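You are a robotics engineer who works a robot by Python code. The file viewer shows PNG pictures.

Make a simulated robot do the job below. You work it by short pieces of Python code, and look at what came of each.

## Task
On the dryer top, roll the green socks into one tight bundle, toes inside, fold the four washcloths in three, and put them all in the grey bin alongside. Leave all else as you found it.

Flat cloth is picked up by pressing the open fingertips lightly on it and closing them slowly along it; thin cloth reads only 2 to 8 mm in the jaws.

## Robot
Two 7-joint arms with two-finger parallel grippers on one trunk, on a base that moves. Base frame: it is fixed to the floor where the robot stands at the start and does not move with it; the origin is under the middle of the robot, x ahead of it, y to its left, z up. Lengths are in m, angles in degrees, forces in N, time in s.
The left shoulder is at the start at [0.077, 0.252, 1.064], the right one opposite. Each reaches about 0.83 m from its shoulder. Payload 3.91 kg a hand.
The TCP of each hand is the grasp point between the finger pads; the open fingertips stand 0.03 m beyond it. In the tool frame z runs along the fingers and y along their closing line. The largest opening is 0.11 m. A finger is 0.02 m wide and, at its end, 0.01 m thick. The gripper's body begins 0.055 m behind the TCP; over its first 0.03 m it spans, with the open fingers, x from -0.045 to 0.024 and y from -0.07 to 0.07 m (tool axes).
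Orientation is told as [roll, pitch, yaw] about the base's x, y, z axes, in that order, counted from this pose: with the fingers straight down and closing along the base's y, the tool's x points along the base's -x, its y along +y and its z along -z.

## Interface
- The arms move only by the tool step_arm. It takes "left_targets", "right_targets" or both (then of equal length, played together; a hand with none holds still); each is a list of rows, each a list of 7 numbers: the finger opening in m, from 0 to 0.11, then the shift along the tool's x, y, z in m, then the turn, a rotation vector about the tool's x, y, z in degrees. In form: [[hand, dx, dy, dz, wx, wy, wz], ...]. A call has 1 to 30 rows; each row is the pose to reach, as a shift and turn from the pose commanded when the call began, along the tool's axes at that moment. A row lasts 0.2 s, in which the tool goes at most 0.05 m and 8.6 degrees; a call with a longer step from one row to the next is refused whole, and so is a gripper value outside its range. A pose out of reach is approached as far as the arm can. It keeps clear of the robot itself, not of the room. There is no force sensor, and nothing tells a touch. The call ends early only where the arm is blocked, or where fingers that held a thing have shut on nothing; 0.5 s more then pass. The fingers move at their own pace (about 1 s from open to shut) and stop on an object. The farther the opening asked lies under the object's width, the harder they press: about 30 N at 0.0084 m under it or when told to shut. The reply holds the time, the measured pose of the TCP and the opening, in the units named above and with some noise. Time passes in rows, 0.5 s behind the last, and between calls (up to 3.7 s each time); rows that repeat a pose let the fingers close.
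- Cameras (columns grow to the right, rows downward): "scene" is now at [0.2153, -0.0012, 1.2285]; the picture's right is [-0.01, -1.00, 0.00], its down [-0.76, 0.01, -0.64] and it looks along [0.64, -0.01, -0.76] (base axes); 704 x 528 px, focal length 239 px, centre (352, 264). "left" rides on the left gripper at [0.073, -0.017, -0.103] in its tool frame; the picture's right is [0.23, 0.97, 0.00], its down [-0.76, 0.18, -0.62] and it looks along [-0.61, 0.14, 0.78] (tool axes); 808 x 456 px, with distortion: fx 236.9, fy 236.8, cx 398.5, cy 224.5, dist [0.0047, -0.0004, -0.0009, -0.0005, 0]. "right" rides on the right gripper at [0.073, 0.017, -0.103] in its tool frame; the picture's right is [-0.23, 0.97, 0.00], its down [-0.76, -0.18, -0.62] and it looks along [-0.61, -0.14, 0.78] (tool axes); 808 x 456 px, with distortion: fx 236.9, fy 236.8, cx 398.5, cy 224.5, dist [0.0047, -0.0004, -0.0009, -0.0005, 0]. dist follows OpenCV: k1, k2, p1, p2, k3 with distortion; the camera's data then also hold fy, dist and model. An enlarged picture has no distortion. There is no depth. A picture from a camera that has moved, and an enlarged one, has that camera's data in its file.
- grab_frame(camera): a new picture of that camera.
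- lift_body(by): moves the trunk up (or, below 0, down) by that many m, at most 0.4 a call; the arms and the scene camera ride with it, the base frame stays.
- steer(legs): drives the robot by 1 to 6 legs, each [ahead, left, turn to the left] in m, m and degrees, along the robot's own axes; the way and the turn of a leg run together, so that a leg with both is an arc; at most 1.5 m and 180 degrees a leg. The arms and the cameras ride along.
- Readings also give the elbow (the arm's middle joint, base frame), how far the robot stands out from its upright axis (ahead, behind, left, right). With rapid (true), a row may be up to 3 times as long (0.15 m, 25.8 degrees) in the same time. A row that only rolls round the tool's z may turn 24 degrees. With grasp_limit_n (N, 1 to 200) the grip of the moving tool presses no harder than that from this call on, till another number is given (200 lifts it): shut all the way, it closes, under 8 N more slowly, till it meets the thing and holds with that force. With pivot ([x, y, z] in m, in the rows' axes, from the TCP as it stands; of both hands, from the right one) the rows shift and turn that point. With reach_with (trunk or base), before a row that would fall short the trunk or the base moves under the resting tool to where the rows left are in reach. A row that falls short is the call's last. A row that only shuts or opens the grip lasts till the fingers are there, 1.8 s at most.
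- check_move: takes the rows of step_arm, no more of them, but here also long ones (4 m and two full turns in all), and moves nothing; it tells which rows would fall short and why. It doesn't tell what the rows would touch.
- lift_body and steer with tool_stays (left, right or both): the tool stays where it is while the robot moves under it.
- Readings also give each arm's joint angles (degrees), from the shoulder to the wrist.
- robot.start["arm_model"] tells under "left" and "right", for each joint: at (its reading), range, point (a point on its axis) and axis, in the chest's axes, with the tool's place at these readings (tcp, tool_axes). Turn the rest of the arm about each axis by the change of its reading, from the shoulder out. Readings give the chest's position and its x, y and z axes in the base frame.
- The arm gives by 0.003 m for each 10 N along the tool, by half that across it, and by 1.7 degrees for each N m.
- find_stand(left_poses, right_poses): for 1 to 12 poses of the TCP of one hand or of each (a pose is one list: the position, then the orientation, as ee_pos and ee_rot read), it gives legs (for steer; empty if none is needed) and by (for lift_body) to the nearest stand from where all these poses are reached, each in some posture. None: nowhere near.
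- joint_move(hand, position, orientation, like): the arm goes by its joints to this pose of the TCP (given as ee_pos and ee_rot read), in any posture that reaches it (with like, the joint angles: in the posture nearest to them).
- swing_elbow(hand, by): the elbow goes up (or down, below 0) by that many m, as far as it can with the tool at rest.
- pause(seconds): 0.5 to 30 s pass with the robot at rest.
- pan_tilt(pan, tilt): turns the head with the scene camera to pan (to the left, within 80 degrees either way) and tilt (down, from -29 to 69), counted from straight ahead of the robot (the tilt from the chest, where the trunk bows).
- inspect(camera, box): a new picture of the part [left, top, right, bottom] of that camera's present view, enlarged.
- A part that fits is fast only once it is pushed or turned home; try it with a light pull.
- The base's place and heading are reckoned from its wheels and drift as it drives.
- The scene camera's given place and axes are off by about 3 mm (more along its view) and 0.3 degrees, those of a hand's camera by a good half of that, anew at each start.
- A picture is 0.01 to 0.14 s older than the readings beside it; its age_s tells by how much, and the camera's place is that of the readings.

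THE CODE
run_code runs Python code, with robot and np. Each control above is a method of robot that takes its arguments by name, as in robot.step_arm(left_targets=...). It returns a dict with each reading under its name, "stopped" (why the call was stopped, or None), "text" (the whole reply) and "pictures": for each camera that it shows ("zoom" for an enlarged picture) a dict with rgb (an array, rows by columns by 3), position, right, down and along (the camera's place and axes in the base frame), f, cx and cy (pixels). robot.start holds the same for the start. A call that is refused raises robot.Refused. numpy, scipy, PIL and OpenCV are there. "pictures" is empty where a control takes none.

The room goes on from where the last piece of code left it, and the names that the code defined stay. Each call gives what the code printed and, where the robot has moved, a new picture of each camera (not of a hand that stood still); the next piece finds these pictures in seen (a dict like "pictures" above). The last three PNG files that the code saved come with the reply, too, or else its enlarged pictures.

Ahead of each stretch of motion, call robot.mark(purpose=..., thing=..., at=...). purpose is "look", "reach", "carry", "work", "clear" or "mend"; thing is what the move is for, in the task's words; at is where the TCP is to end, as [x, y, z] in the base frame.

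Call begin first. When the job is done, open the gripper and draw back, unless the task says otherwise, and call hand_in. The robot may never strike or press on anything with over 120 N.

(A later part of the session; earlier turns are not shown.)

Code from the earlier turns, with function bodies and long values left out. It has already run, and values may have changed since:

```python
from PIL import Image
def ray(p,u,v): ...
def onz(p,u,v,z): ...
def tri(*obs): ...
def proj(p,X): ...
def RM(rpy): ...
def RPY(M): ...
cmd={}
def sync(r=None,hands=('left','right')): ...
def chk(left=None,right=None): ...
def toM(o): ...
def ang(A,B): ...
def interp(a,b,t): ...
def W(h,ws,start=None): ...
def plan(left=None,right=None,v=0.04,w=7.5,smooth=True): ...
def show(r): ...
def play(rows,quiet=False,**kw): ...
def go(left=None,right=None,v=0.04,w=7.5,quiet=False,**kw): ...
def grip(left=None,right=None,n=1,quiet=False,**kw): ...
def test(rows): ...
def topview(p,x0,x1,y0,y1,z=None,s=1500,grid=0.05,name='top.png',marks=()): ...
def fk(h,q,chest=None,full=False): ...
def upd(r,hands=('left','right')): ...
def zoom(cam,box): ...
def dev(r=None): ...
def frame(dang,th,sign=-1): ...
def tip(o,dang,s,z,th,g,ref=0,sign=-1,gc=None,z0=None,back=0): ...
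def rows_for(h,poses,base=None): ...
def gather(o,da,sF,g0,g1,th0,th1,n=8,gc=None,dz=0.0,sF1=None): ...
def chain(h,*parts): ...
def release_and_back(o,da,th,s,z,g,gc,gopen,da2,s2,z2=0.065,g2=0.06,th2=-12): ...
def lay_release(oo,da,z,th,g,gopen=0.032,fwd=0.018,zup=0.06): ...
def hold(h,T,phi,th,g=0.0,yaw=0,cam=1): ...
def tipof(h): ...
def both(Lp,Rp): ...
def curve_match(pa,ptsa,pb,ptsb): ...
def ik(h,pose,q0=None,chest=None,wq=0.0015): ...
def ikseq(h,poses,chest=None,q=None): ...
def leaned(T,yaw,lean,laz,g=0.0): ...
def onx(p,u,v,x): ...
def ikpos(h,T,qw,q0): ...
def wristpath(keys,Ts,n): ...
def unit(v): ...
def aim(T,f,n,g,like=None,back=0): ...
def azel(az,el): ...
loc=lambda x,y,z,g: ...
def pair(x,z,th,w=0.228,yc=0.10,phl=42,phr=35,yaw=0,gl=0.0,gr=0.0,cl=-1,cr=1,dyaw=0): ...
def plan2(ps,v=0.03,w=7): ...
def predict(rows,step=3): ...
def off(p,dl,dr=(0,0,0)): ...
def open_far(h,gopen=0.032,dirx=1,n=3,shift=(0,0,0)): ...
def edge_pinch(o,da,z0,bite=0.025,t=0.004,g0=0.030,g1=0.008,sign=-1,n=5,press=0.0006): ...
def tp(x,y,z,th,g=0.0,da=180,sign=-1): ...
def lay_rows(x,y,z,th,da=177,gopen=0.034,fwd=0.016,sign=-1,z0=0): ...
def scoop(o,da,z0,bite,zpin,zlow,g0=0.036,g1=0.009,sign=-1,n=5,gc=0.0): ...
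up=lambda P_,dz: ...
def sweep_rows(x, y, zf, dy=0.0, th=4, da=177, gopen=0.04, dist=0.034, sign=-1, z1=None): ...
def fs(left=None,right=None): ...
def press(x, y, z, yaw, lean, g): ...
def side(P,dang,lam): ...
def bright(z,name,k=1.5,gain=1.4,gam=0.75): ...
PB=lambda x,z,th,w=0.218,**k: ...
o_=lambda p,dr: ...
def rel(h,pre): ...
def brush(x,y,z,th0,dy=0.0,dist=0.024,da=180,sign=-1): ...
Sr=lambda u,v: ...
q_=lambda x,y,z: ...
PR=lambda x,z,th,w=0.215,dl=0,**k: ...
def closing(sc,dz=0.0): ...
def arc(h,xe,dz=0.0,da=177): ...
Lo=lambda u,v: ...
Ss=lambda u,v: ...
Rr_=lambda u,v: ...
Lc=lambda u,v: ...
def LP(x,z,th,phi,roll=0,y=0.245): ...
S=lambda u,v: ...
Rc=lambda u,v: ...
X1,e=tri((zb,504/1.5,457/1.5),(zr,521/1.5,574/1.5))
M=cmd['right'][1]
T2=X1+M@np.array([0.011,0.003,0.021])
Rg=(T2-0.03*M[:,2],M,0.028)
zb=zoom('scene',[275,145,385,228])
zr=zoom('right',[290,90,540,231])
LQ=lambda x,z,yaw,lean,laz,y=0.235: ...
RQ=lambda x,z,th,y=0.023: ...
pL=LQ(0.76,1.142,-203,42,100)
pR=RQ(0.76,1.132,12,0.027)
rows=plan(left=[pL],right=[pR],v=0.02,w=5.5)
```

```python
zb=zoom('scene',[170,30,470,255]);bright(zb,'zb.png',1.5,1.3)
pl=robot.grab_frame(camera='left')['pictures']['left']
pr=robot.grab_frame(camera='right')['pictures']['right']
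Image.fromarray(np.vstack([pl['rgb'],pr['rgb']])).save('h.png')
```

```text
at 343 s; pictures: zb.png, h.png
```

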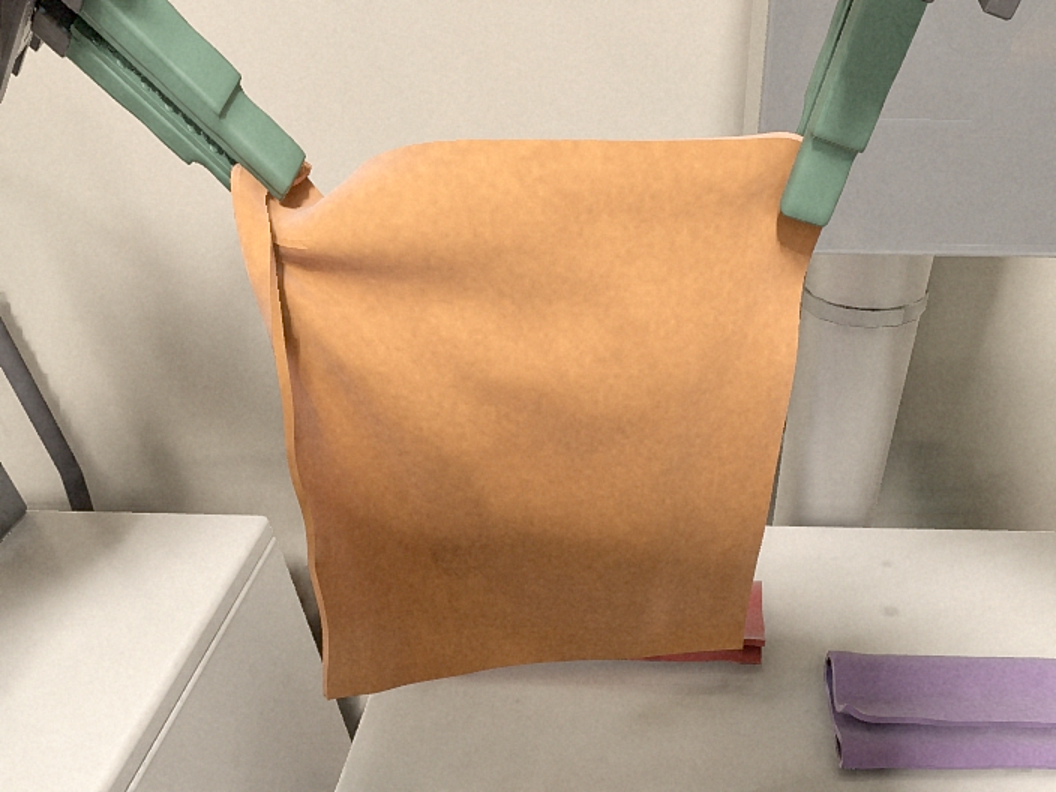

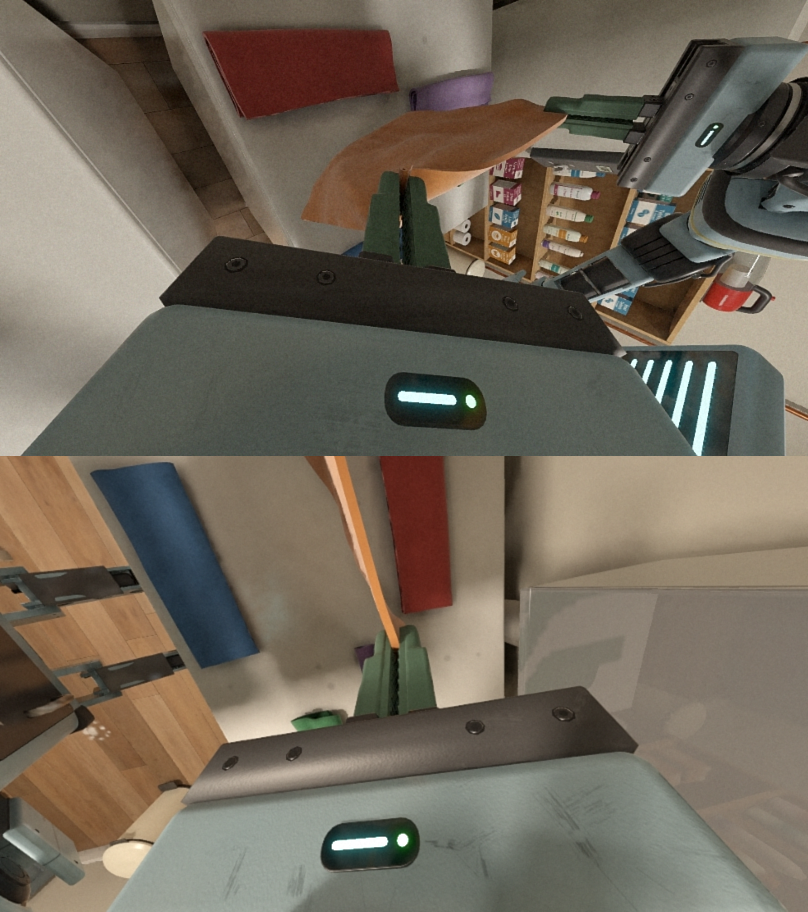

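```python
S=lambda u,v:(zb,u/1.5,v/1.5)
print('BL',tri(S(328,697),(pl,302,218)))
print('BR',onx(*S(743,648),0.765),onx(*S(743,648),0.75))
e=curve_match(pl,[(302,218),(315,185),(330,150),(350,135),(400,122)],zb,[(u/1.5,v/1.5) for u,v in [(328,697),(380,692),(450,675),(530,662),(650,657),(743,648)]])
for uv in [(430,142),(600,141),(790,135)]: print(onx(*S(*uv),0.75))
```

```text
BL (array([0.6863, 0.2609, 0.9374]), [0.0002732984753579314, 0.0002732984753580462])
BR [0.765  0.0336 0.9052] [0.75  0.036 0.917]
(302, 218) [0.6863 0.2609 0.9374] 0.0003
(315, 185) [0.7153 0.2226 0.9216] 0.0002
(330, 150) [0.7492 0.1766 0.9058] 0.0002
(350, 135) [0.7586 0.1356 0.902 ] 0.0001
(400, 122) [0.7529 0.043  0.9139] 0.0
[0.75   0.1754 1.1541]
[0.75   0.1118 1.1542]
[0.75   0.0407 1.1558]
at 343 s; pictures: none, as the robot has not moved
```

```python
def PO(x,z,th,yaw=-208,lean=42,laz=105,dl=(0,0,0),dr=(0,0,0)):
    return off((LQ(x,z,yaw,lean,laz,0.218),RQ(x,z,th,0.008)),dl,dr)
ps=[PO(0.785,1.105,12,-206,42,115),PO(0.735,1.072,15,-210,42,115),PO(0.675,1.02,16,-212,42,112)]
rows=plan2(ps,v=0.024,w=7)
test(rows);predict(rows,2)
robot.mark(purpose='work',thing='orange washcloth',at=[0.57,0.0,0.95])
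r=play(rows)
zb=zoom('scene',[190,100,450,295]);bright(zb,'zb.png',1.5,1.3)
```

```text
8 rows: every row is in reach
left (q4,q5,q6,q7,elbow z) [(74, 109, -76, -162, np.float64(1.13)), (88, 107, -73, -159, np.float64(1.12)), (99, 106, -69, -156, np.float64(1.1)), (108, 104, -66, -153, np.float64(1.09)), (108, 104, -66, -153, np.float64(1.09))]
right (q4,q5,q6,q7,elbow z) [(57, -53, 81, -53, np.float64(1.24)), (77, -56, 73, -44, np.float64(1.25)), (91, -60, 67, -37, np.float64(1.25)), (103, -64, 61, -29, np.float64(1.25)), (103, -64, 61, -29, np.float64(1.25))]
t 345.9 stopped: None
  left [0.6676, 0.2364, 1.0409] [28.1, 32.9, 156.6] g 0.0044 q [124.8, 50.1, -73.2, 108.4, 104.0, -65.6, -152.5] elb [0.4469, 0.592, 1.086]
  right [0.6674, -0.0002, 1.0474] [16.3, 14.4, -85.9] g 0.0028 q [154.0, 35.0, -103.8, 103.1, -71.7, 69.4, -25.6] elb [0.4632, -0.3161, 1.213]
at 346 s; pictures: scene, right, left, zb.png
```

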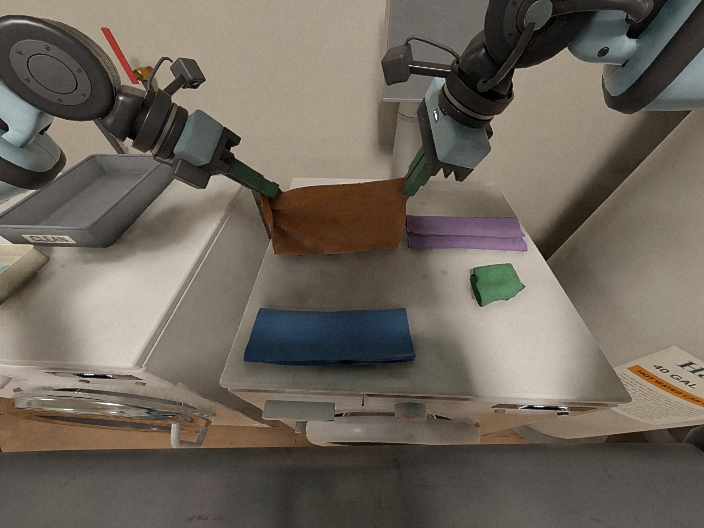

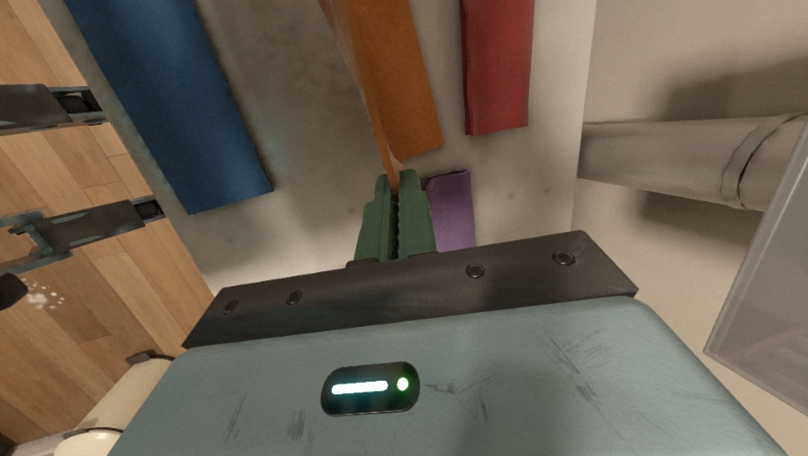

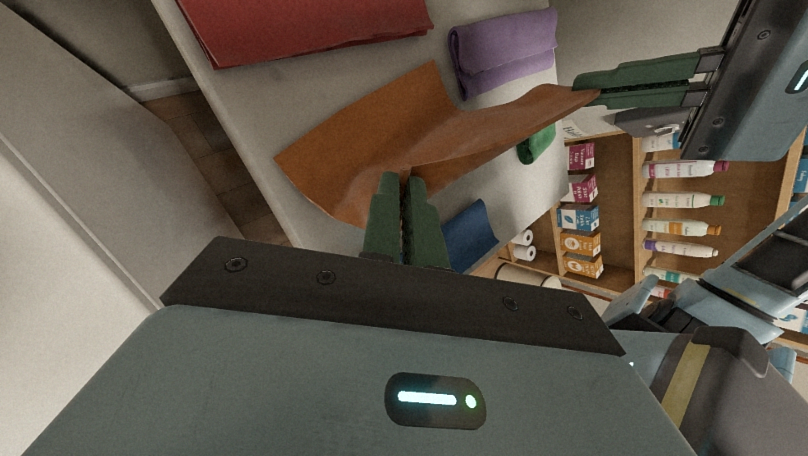

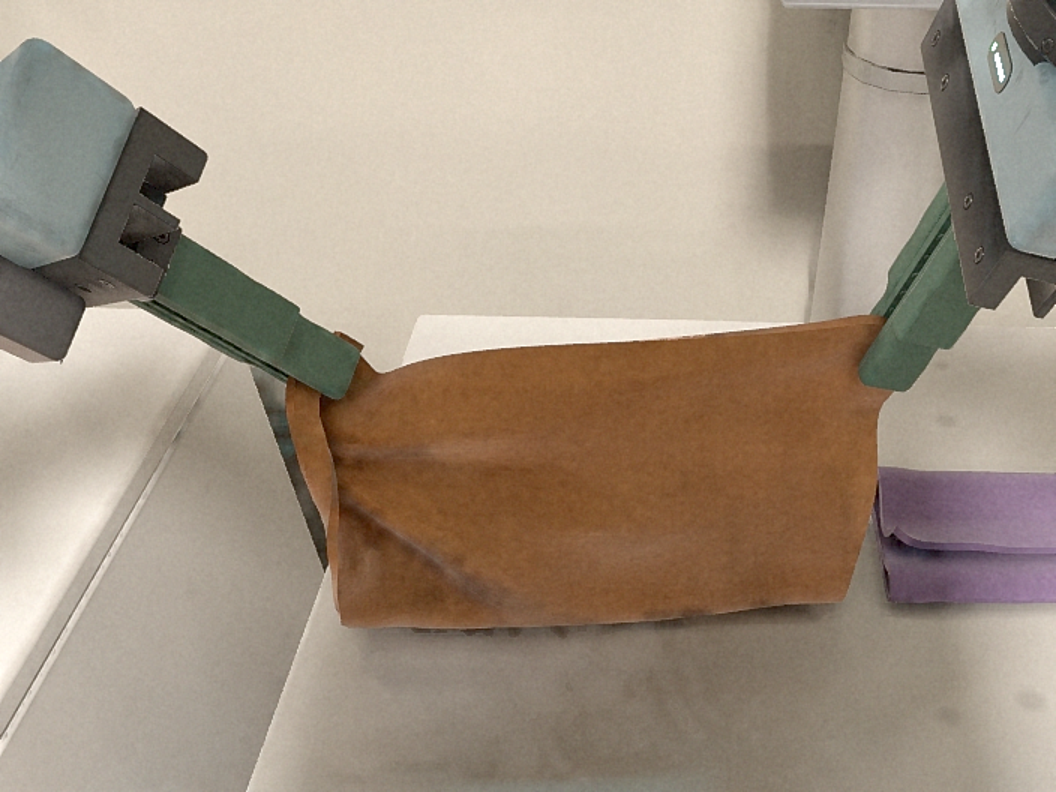

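```python
print(onz(seen['left'],274,158,0.858),onz(seen['left'],433,60,0.858),onz(seen['right'],443,146,0.858))
ps=[PO(0.625,0.972,16,-218,42,105,dl=(-0.004,0.002,0),dr=(0,0.002,0)),PO(0.585,0.925,15,-222,42,100,dl=(-0.008,0.004,0),dr=(0.002,0.003,0))]
rows=plan2(ps,v=0.022,w=7)
test(rows);predict(rows,2)
r=play(rows)
zb=zoom('scene',[215,160,455,340]);bright(zb,'zb.png',1.5,1.3)
topview(zb,0.50,0.85,-0.06,0.33,z=0.858,s=2500,grid=0.02)
```

```text
[0.7305 0.2564 0.858 ] [0.7671 0.0009 0.858 ] [0.7701 0.0033 0.858 ]
7 rows: every row is in reach
left (q4,q5,q6,q7,elbow z) [(114, 104, -64, -154, np.float64(1.07)), (120, 104, -61, -156, np.float64(1.06)), (125, 103, -59, -158, np.float64(1.05)), (127, 102, -57, -159, np.float64(1.05))]
right (q4,q5,q6,q7,elbow z) [(111, -75, 66, -20, np.float64(1.21)), (118, -79, 64, -14, np.float64(1.2)), (124, -84, 61, -8, np.float64(1.19)), (127, -86, 60, -6, np.float64(1.19))]
t 348.6 stopped: None
  left [0.5733, 0.2416, 0.9456] [29.1, 31.7, 146.6] g 0.0044 q [113.4, 60.9, -76.2, 127.0, 101.9, -57.0, -158.9] elb [0.398, 0.6319, 1.0458]
  right [0.5801, 0.0037, 0.9522] [15.3, 14.4, -85.9] g 0.0028 q [147.5, 40.3, -106.1, 126.5, -87.3, 63.0, -5.6] elb [0.4632, -0.3419, 1.1768]
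at 349 s; pictures: scene, right, left, zb.png, top.png
```

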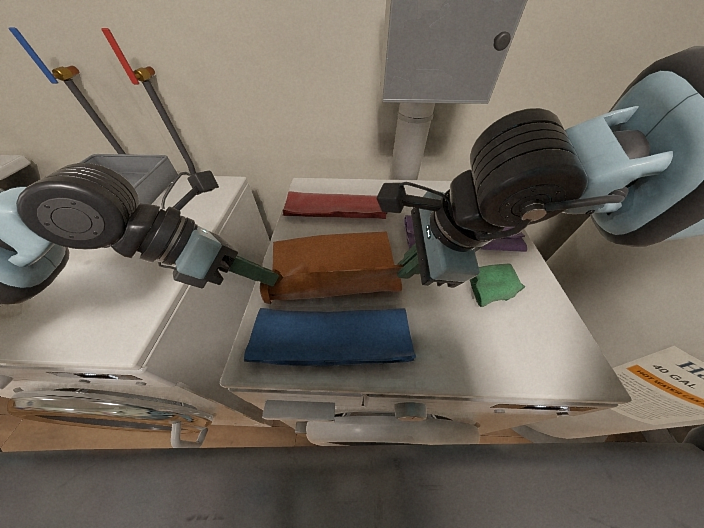

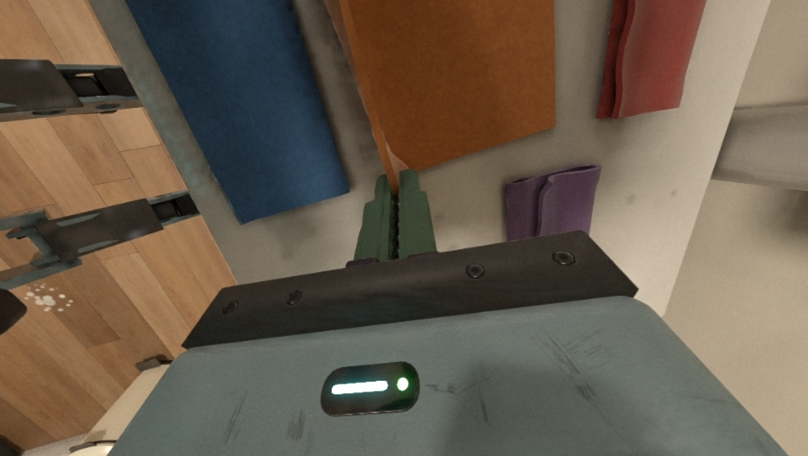

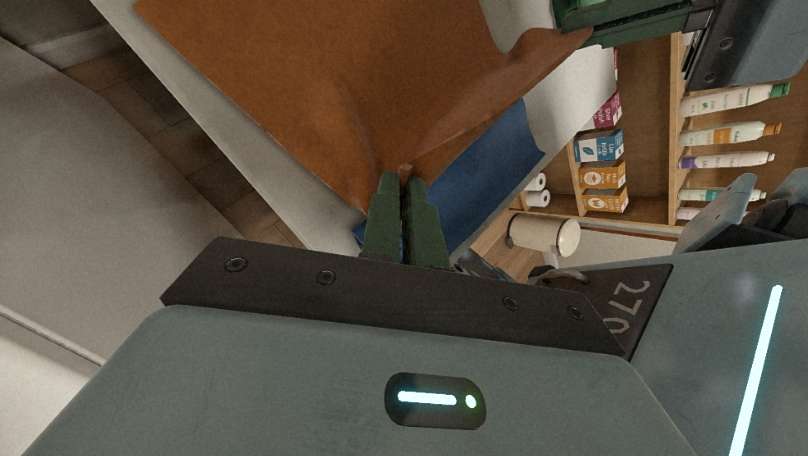

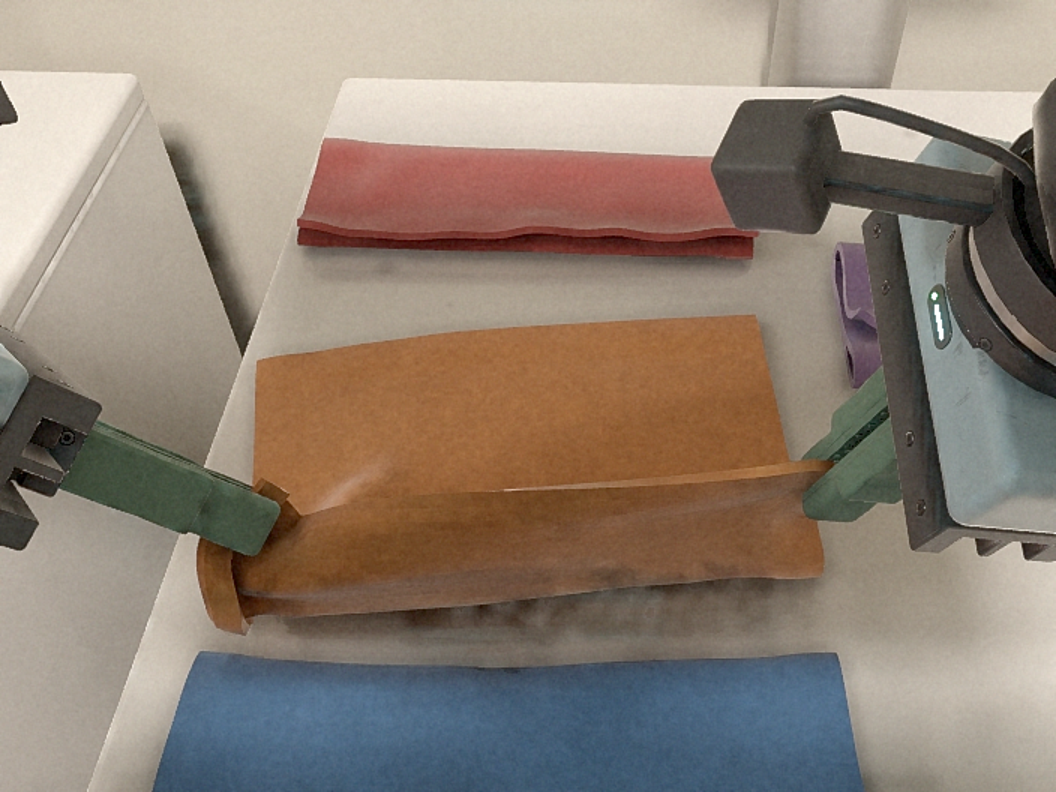

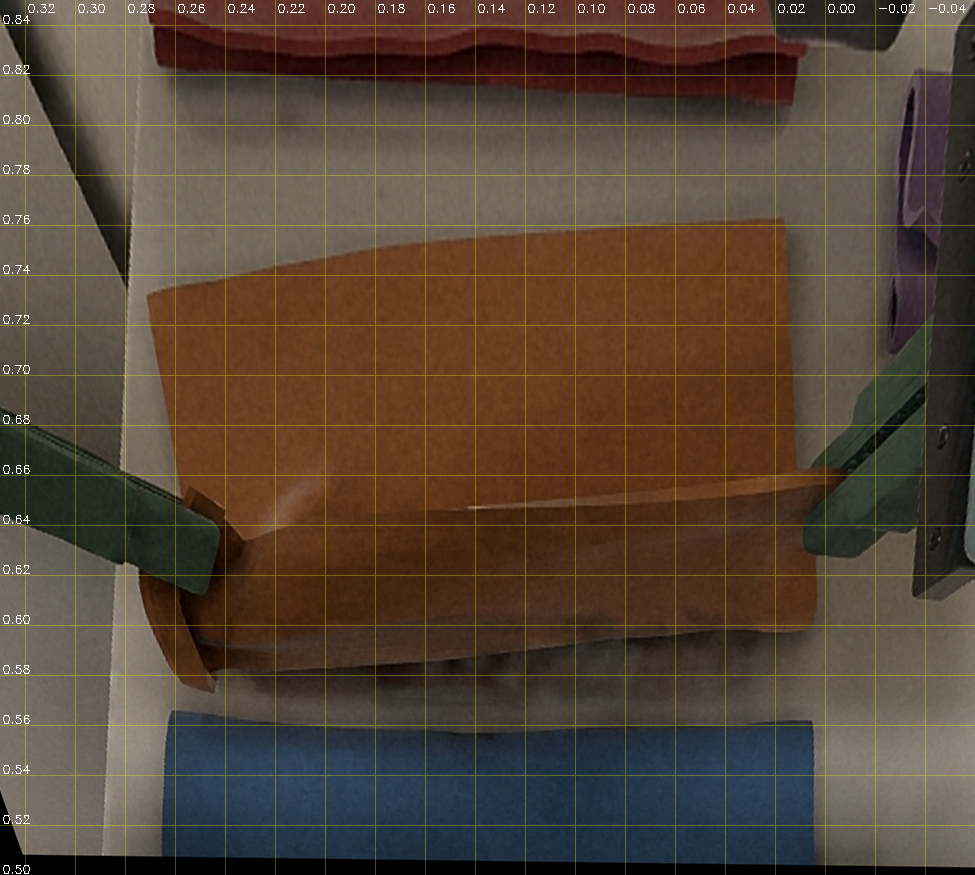

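```python
zl=zoom('left',[110,0,520,240]);bright(zl,'zl.png',1.7,1.6,0.8)
zs=zoom('scene',[245,232,345,312]);bright(zs,'zb.png',1.7,1.6,0.8)
```

```text
at 349 s; pictures: zl.png, zb.png
```

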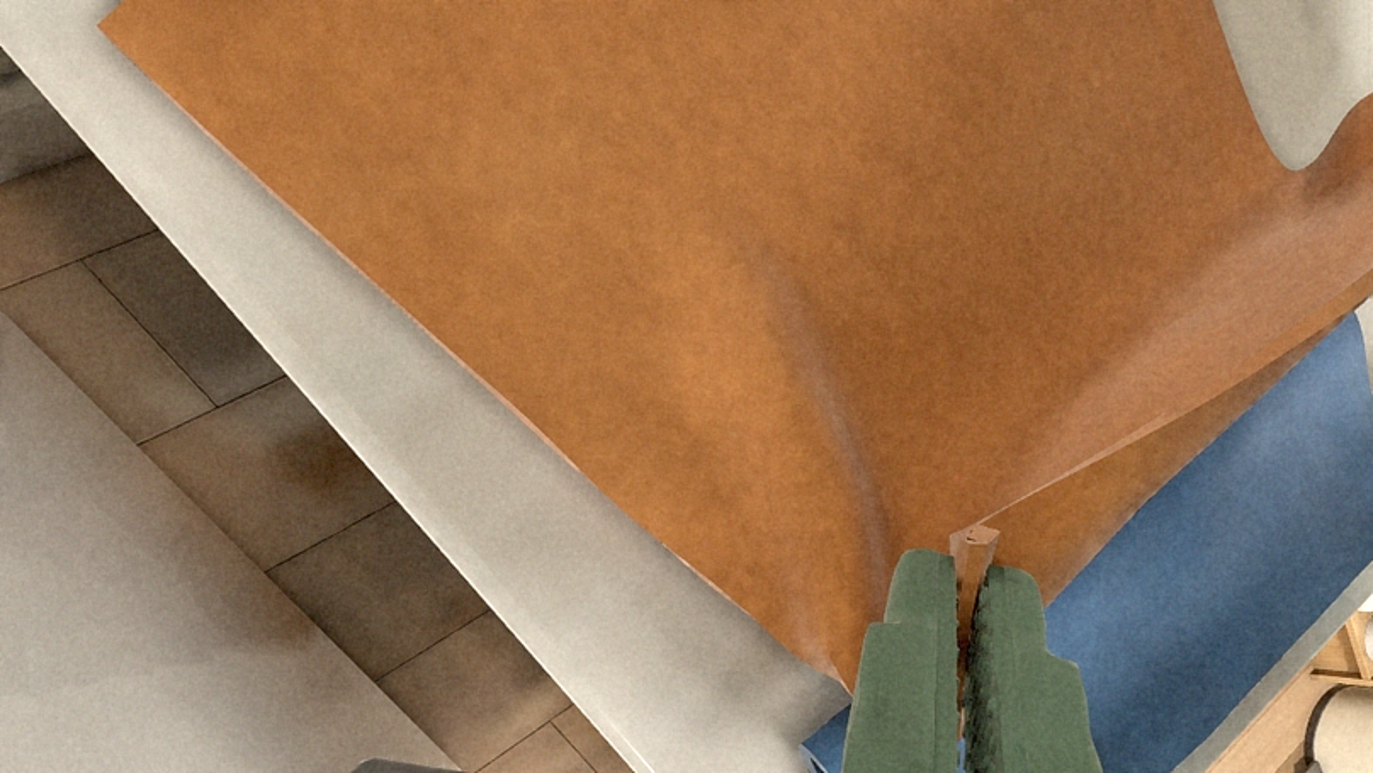

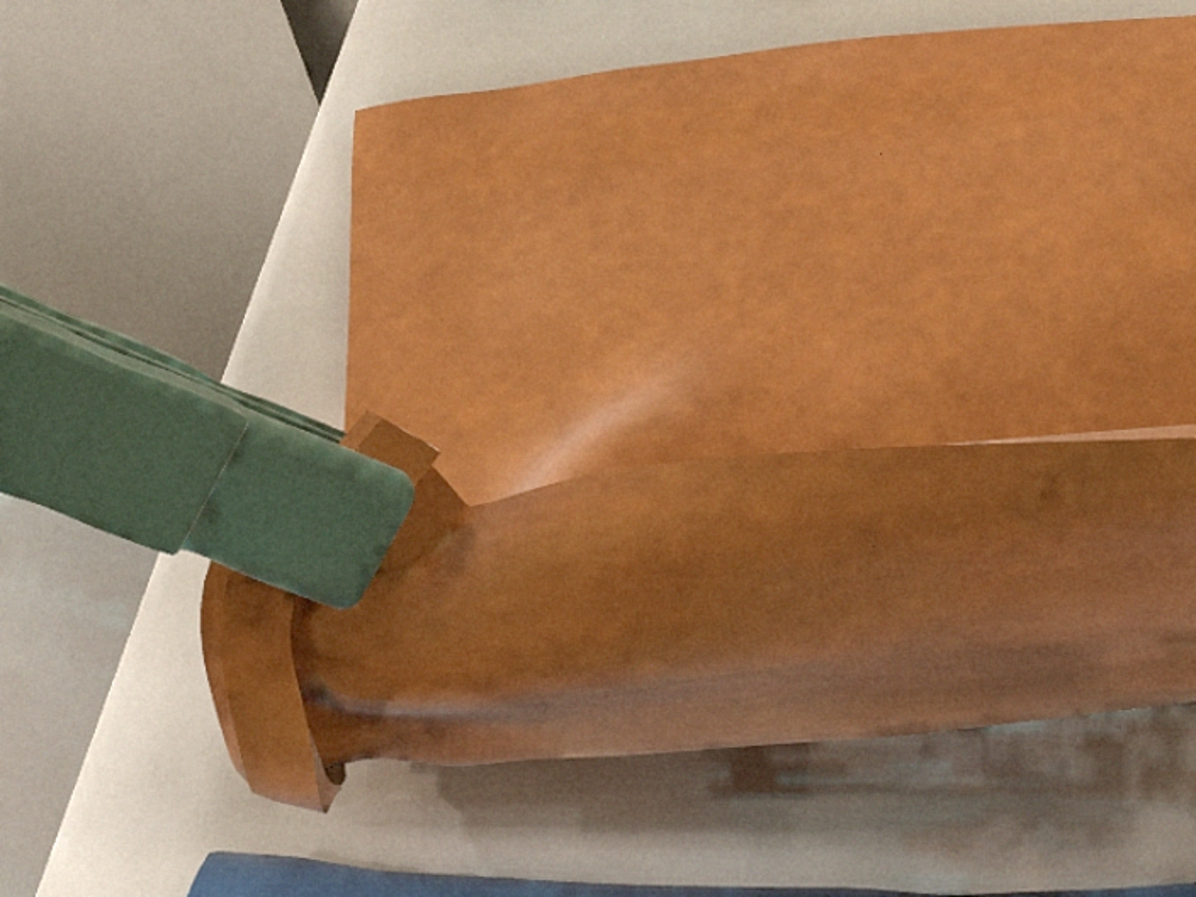

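```python
ps=[(LQ(0.596,0.914,-213,42,92,0.226),RQ(0.603,0.908,0,0.015)),
    (LQ(0.614,0.895,-203,42,83,0.230),RQ(0.620,0.891,-16,0.018)),
    (LQ(0.623,0.878,-195,42,75,0.232),RQ(0.627,0.875,-26,0.020))]
rows=plan2(ps,v=0.012,w=6)
test(rows);predict(rows,3)
robot.mark(purpose='work',thing='orange washcloth',at=[float(x) for x in ps[-1][1][0]])
r=play(rows)
zb=zoom('scene',[215,160,455,340]);bright(zb,'zb.png',1.5,1.3)
topview(zb,0.53,0.80,-0.06,0.33,z=0.862,s=2500,grid=0.02)
```

```text
8 rows: every row is in reach
left (q4,q5,q6,q7,elbow z) [(118, 110, -61, -157, np.float64(1.04)), (109, 116, -65, -154, np.float64(1.03)), (102, 119, -70, -150, np.float64(1.03))]
right (q4,q5,q6,q7,elbow z) [(111, -71, 69, -19, np.float64(1.15)), (94, -59, 79, -30, np.float64(1.12)), (83, -53, 85, -34, np.float64(1.1))]
t 350.7 stopped: None
  left [0.628, 0.2518, 0.8992] [42.1, 0.2, 165.0] g 0.0044 q [111.2, 50.5, -80.0, 101.9, 119.2, -69.3, -150.3] elb [0.4431, 0.593, 1.0271]
  right [0.6397, 0.0126, 0.9006] [-26.6, 13.5, -96.5] g 0.0028 q [130.7, 26.2, -103.5, 82.9, -51.3, 84.3, -35.2] elb [0.522, -0.2688, 1.1062]
at 351 s; pictures: scene, right, left, zb.png, top.png
```

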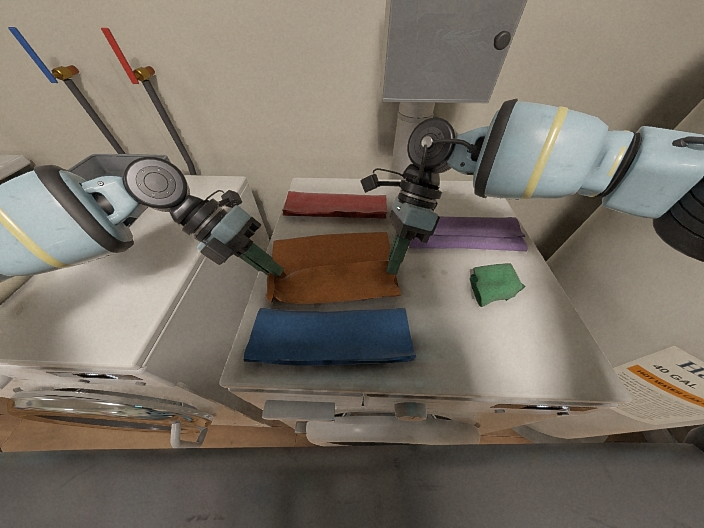

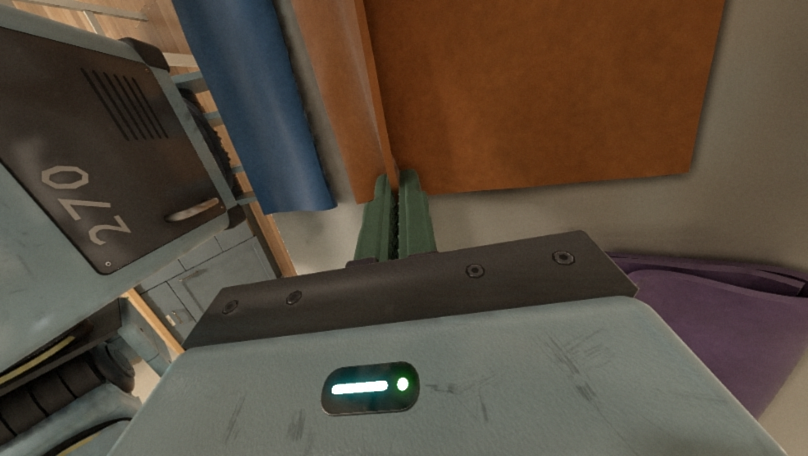

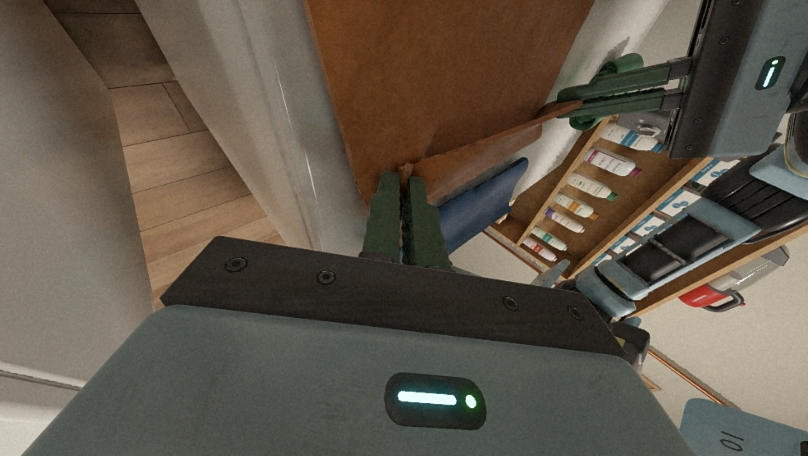

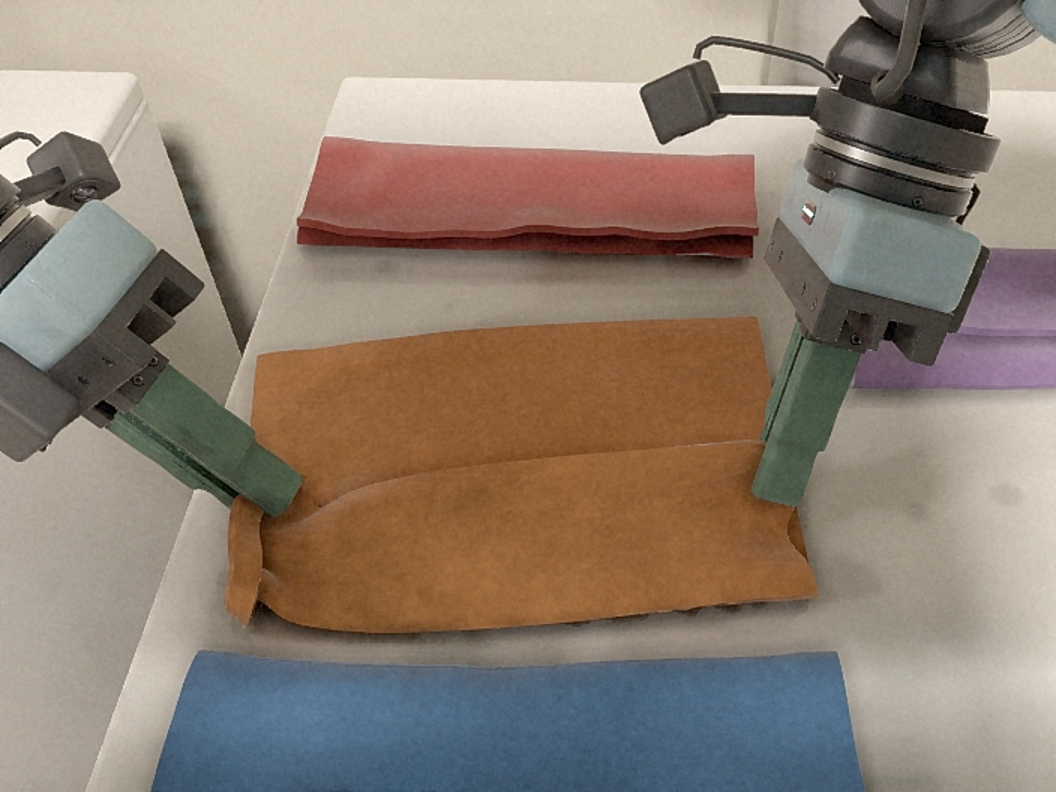

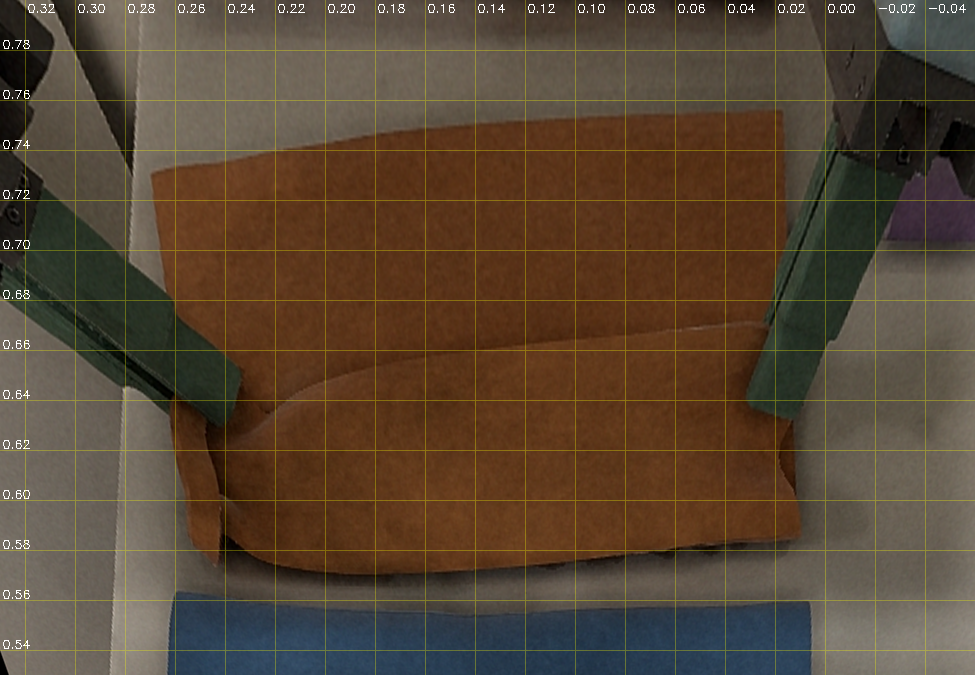

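```python
tl=tipof('left')
t=lambda s,dx,zz,th,g: tip((tl[0]+dx,tl[1]-0.001),75,s,zz,th,g,-1,sign=-1,z0=0)
Lr=[t(0,0,0.881,36,0.013),t(-0.002,0,0.883,28,0.023),t(-0.005,-0.003,0.882,20,0.032),t(-0.008,-0.007,0.878,12,0.038),t(-0.008,-0.011,0.873,4,0.04),t(-0.003,-0.014,0.871,-1,0.04)]
Lr+=[t(s,-0.016-s*0.25,0.871,-2,0.04) for s in (0.005,0.013,0.021,0.029,0.037)]+[t(0.042,-0.026,0.885,-2,0.04),t(0.04,-0.02,0.915,-2,0.04)]
oR=np.array([0.757,0.026])
preR=side(tip(oR,182,0.030,0.032,-4,0.042,1,sign=-1,z0=0.8545),182,5)
op=open_far('right',0.034,1,3);b=op[-1]
Rr=chain('right',op+[(b[0]+np.array([0.008,0,0.001]),b[1],0.036)],([(b[0]+np.array([0.022,0,0.026]),b[1],0.04)],0.02,6),([preR],0.014,6))['right']
rows=both(Lr,Rr);test(rows);predict(rows,3)
robot.mark(purpose='clear',thing='orange washcloth',at=[float(x) for x in Lr[-1][0]])
r=play(rows)
```

```text
13 rows: every row is in reach
left (q4,q5,q6,q7,elbow z) [(106, 104, -79, -135, np.float64(1.07)), (110, 94, -90, -122, np.float64(1.1)), (112, 94, -90, -123, np.float64(1.1)), (112, 95, -92, -126, np.float64(1.1)), (110, 98, -94, -127, np.float64(1.12))]
right (q4,q5,q6,q7,elbow z) [(79, -51, 87, -37, np.float64(1.11)), (71, -49, 91, -39, np.float64(1.12)), (67, -57, 88, -43, np.float64(1.13)), (64, -66, 82, -45, np.float64(1.13)), (64, -66, 82, -45, np.float64(1.13))]
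t 353.8 stopped: None
  left [0.6182, 0.2883, 0.9444] [-2.2, 0.0, 165.0] g 0.0384 q [134.0, 41.9, -93.0, 110.1, 98.8, -93.4, -127.0] elb [0.4741, 0.5548, 1.1199]
  right [0.7502, 0.0233, 0.9148] [-3.9, 4.9, -87.8] g 0.0412 q [135.3, 13.6, -107.8, 64.4, -65.6, 82.1, -45.6] elb [0.5372, -0.199, 1.133]
at 354 s; pictures: scene, right, left
```

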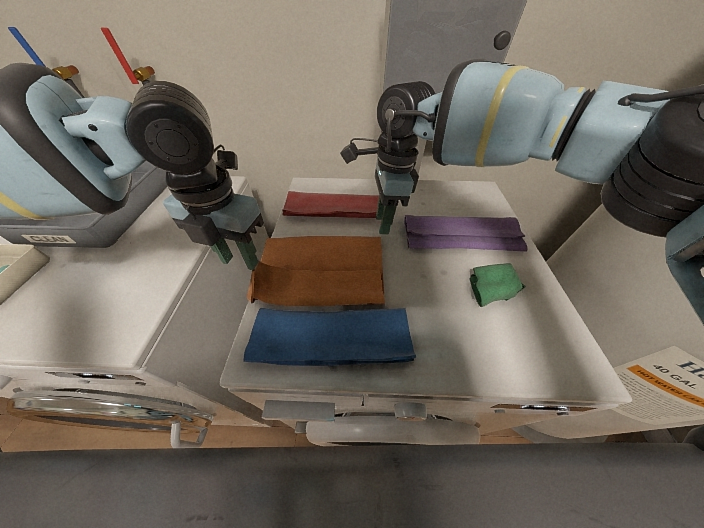

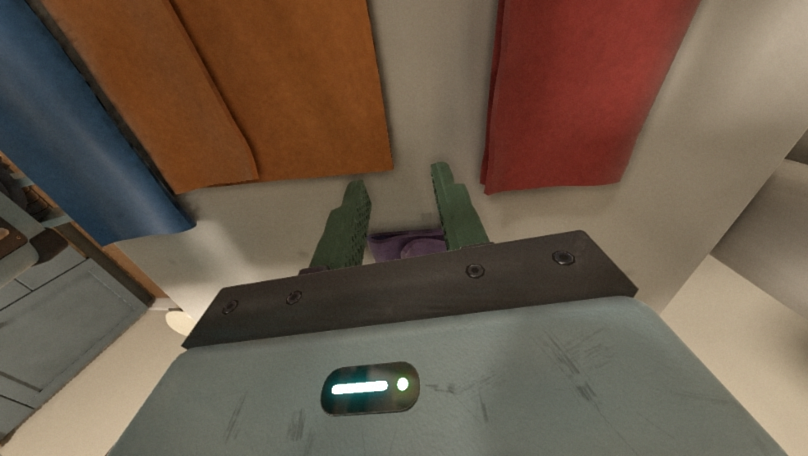

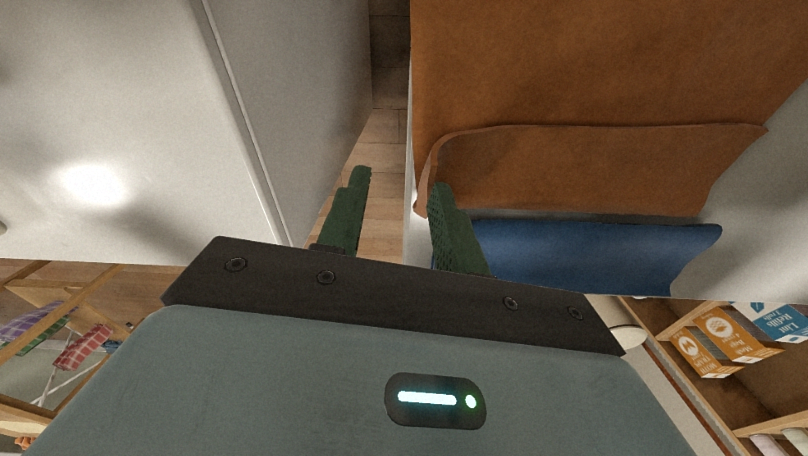

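```python
zb=zoom('scene',[235,205,415,340]);bright(zb,'zb.png',1.6,1.4)
topview(zb,0.53,0.80,-0.06,0.33,z=0.862,s=2500,grid=0.02)
zl=zoom('left',[300,40,620,220]);bright(zl,'zl.png',1.5,1.5)
```

```text
at 354 s; pictures: zb.png, top.png, zl.png
```

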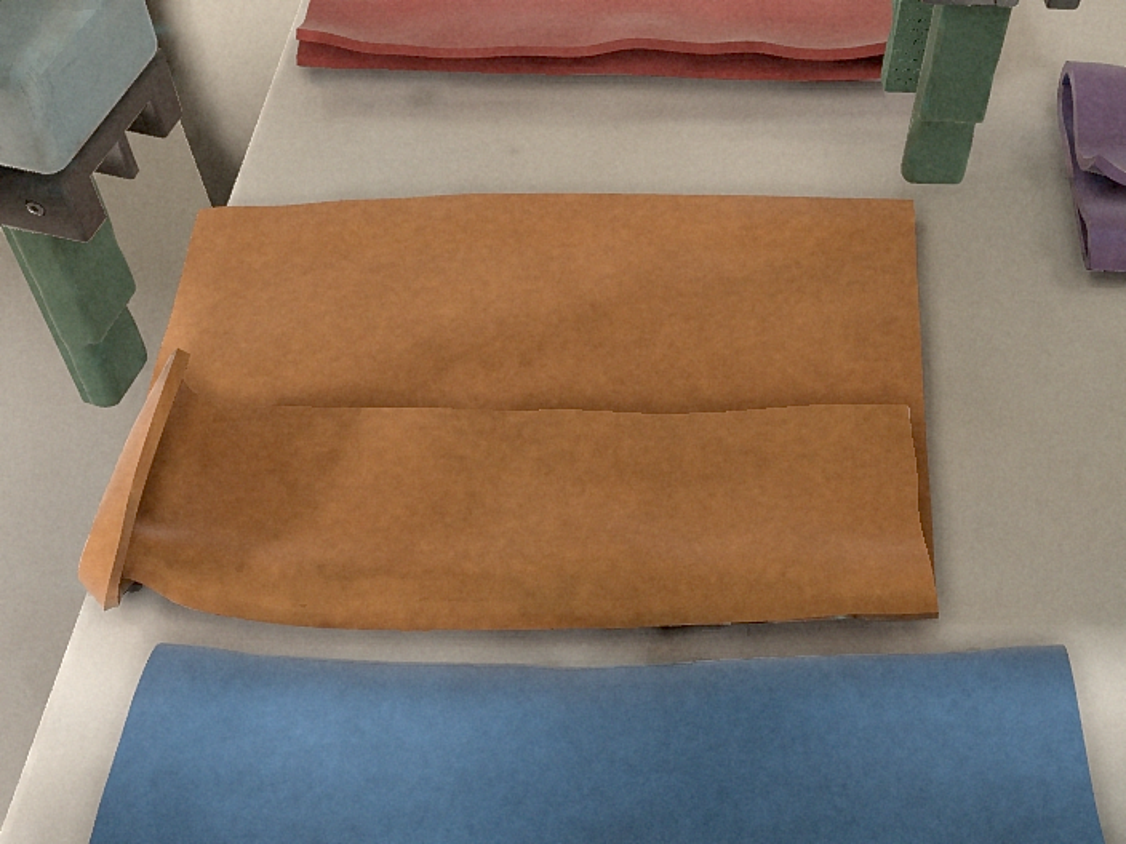

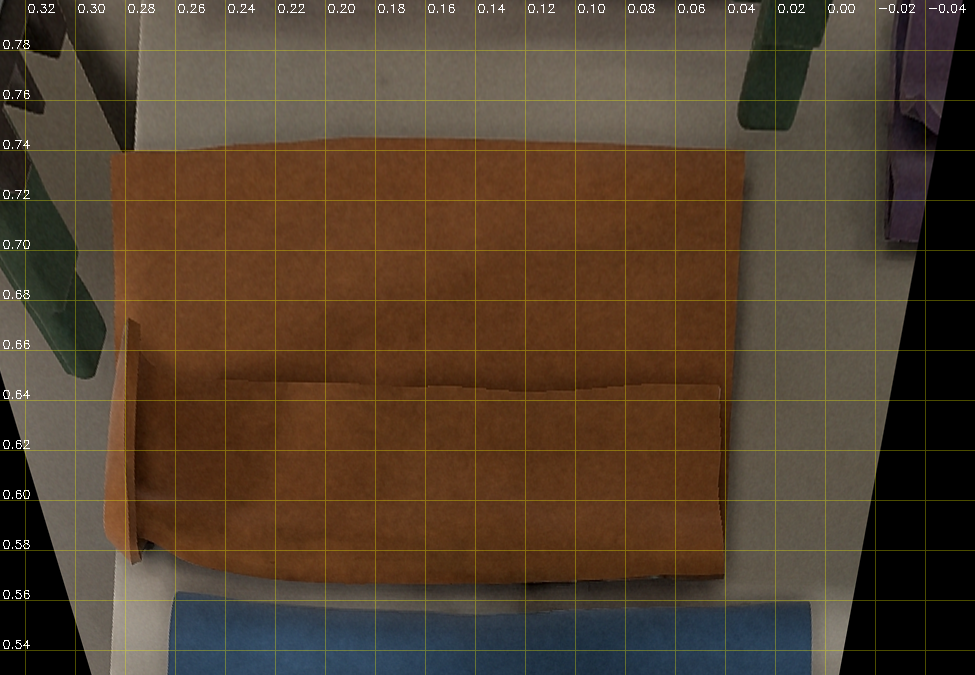

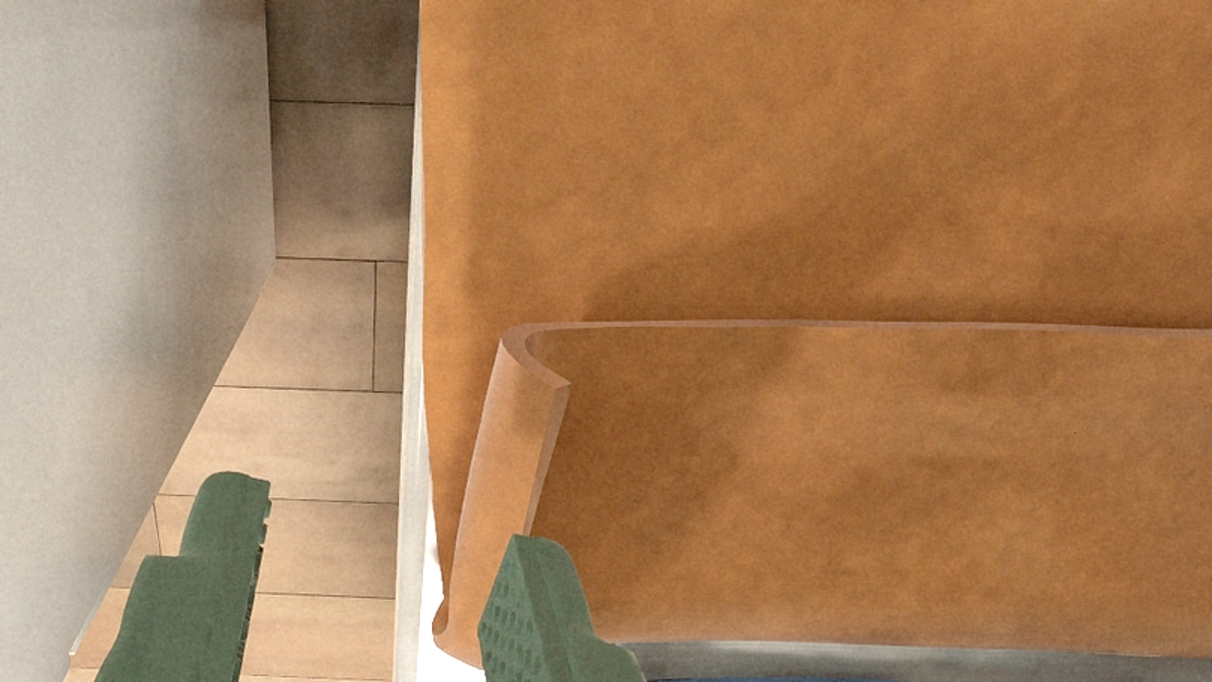

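```python
Lc=lambda u,v:(zl,u/1.5,v/1.5);S=lambda u,v:(zb,u/1.6,v/1.6)
print('hem corner',tri(Lc(568,385),S(187,352)),'edge',onz(*Lc(425,300),0.859),onz(*Lc(435,630),0.865),onz(*Lc(800,645),0.863),onz(*Lc(800,322),0.864))
tI=lambda x,y,z,th=-10,g=0.04: tip((x,y),90,0,z,th,g,-1,sign=-1,z0=0)
pin=lambda x,y,z: (lambda P:(P[0],P[1],0.026))(side(tp(x,y,z,0),180,8))
a=tI(0.585,0.243,0.8655,0);b=pin(0.610,0.075,0.8585)
rows=plan(left=[tI(0.587,0.243,0.90,0),up(a,0.010),a],right=[up(b,0.035),up(b,0.010),b],v=[0.025,0.015,0.005])
test(rows);predict(rows,3)
robot.mark(purpose='mend',thing='orange washcloth',at=[float(x) for x in a[0]])
r=play(rows);print(dev())
zb=zoom('scene',[225,235,345,325]);bright(zb,'zb.png',1.6,1.4)
zl=zoom('left',[330,100,560,230]);bright(zl,'zl.png',1.5,1.5)
```

```text
hem corner (array([0.6399, 0.2574, 0.8983]), [0.0007053242547120954, 0.0007053242547122]) edge [0.644 0.28  0.859] [0.57   0.2773 0.865 ] [0.5636 0.1884 0.863 ] [0.6397 0.2081 0.864 ]
10 rows: every row is in reach
left (q4,q5,q6,q7,elbow z) [(113, 99, -92, -117, np.float64(1.12)), (116, 99, -90, -106, np.float64(1.12)), (117, 96, -87, -105, np.float64(1.1)), (117, 95, -87, -105, np.float64(1.1))]
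right (q4,q5,q6,q7,elbow z) [(86, -68, 75, -29, np.float64(1.15)), (103, -70, 69, -14, np.float64(1.17)), (104, -74, 66, -12, np.float64(1.16)), (104, -74, 66, -12, np.float64(1.16))]
t 356.3 stopped: None
  left [0.5851, 0.2636, 0.894] [-0.1, 0.2, 179.8] g 0.0384 q [129.4, 41.4, -95.9, 117.5, 94.3, -86.6, -104.6] elb [0.4789, 0.553, 1.1002]
  right [0.6103, 0.0712, 0.8903] [-0.1, 8.1, -90.1] g 0.0262 q [139.9, 20.8, -109.7, 103.8, -74.3, 65.8, -12.3] elb [0.521, -0.2401, 1.158]
{'left': [0.0001, 0.0006, -0.0015], 'right': [0.0003, 0.0004, 0.0007]}
at 357 s; pictures: scene, right, left, zb.png, zl.png
```

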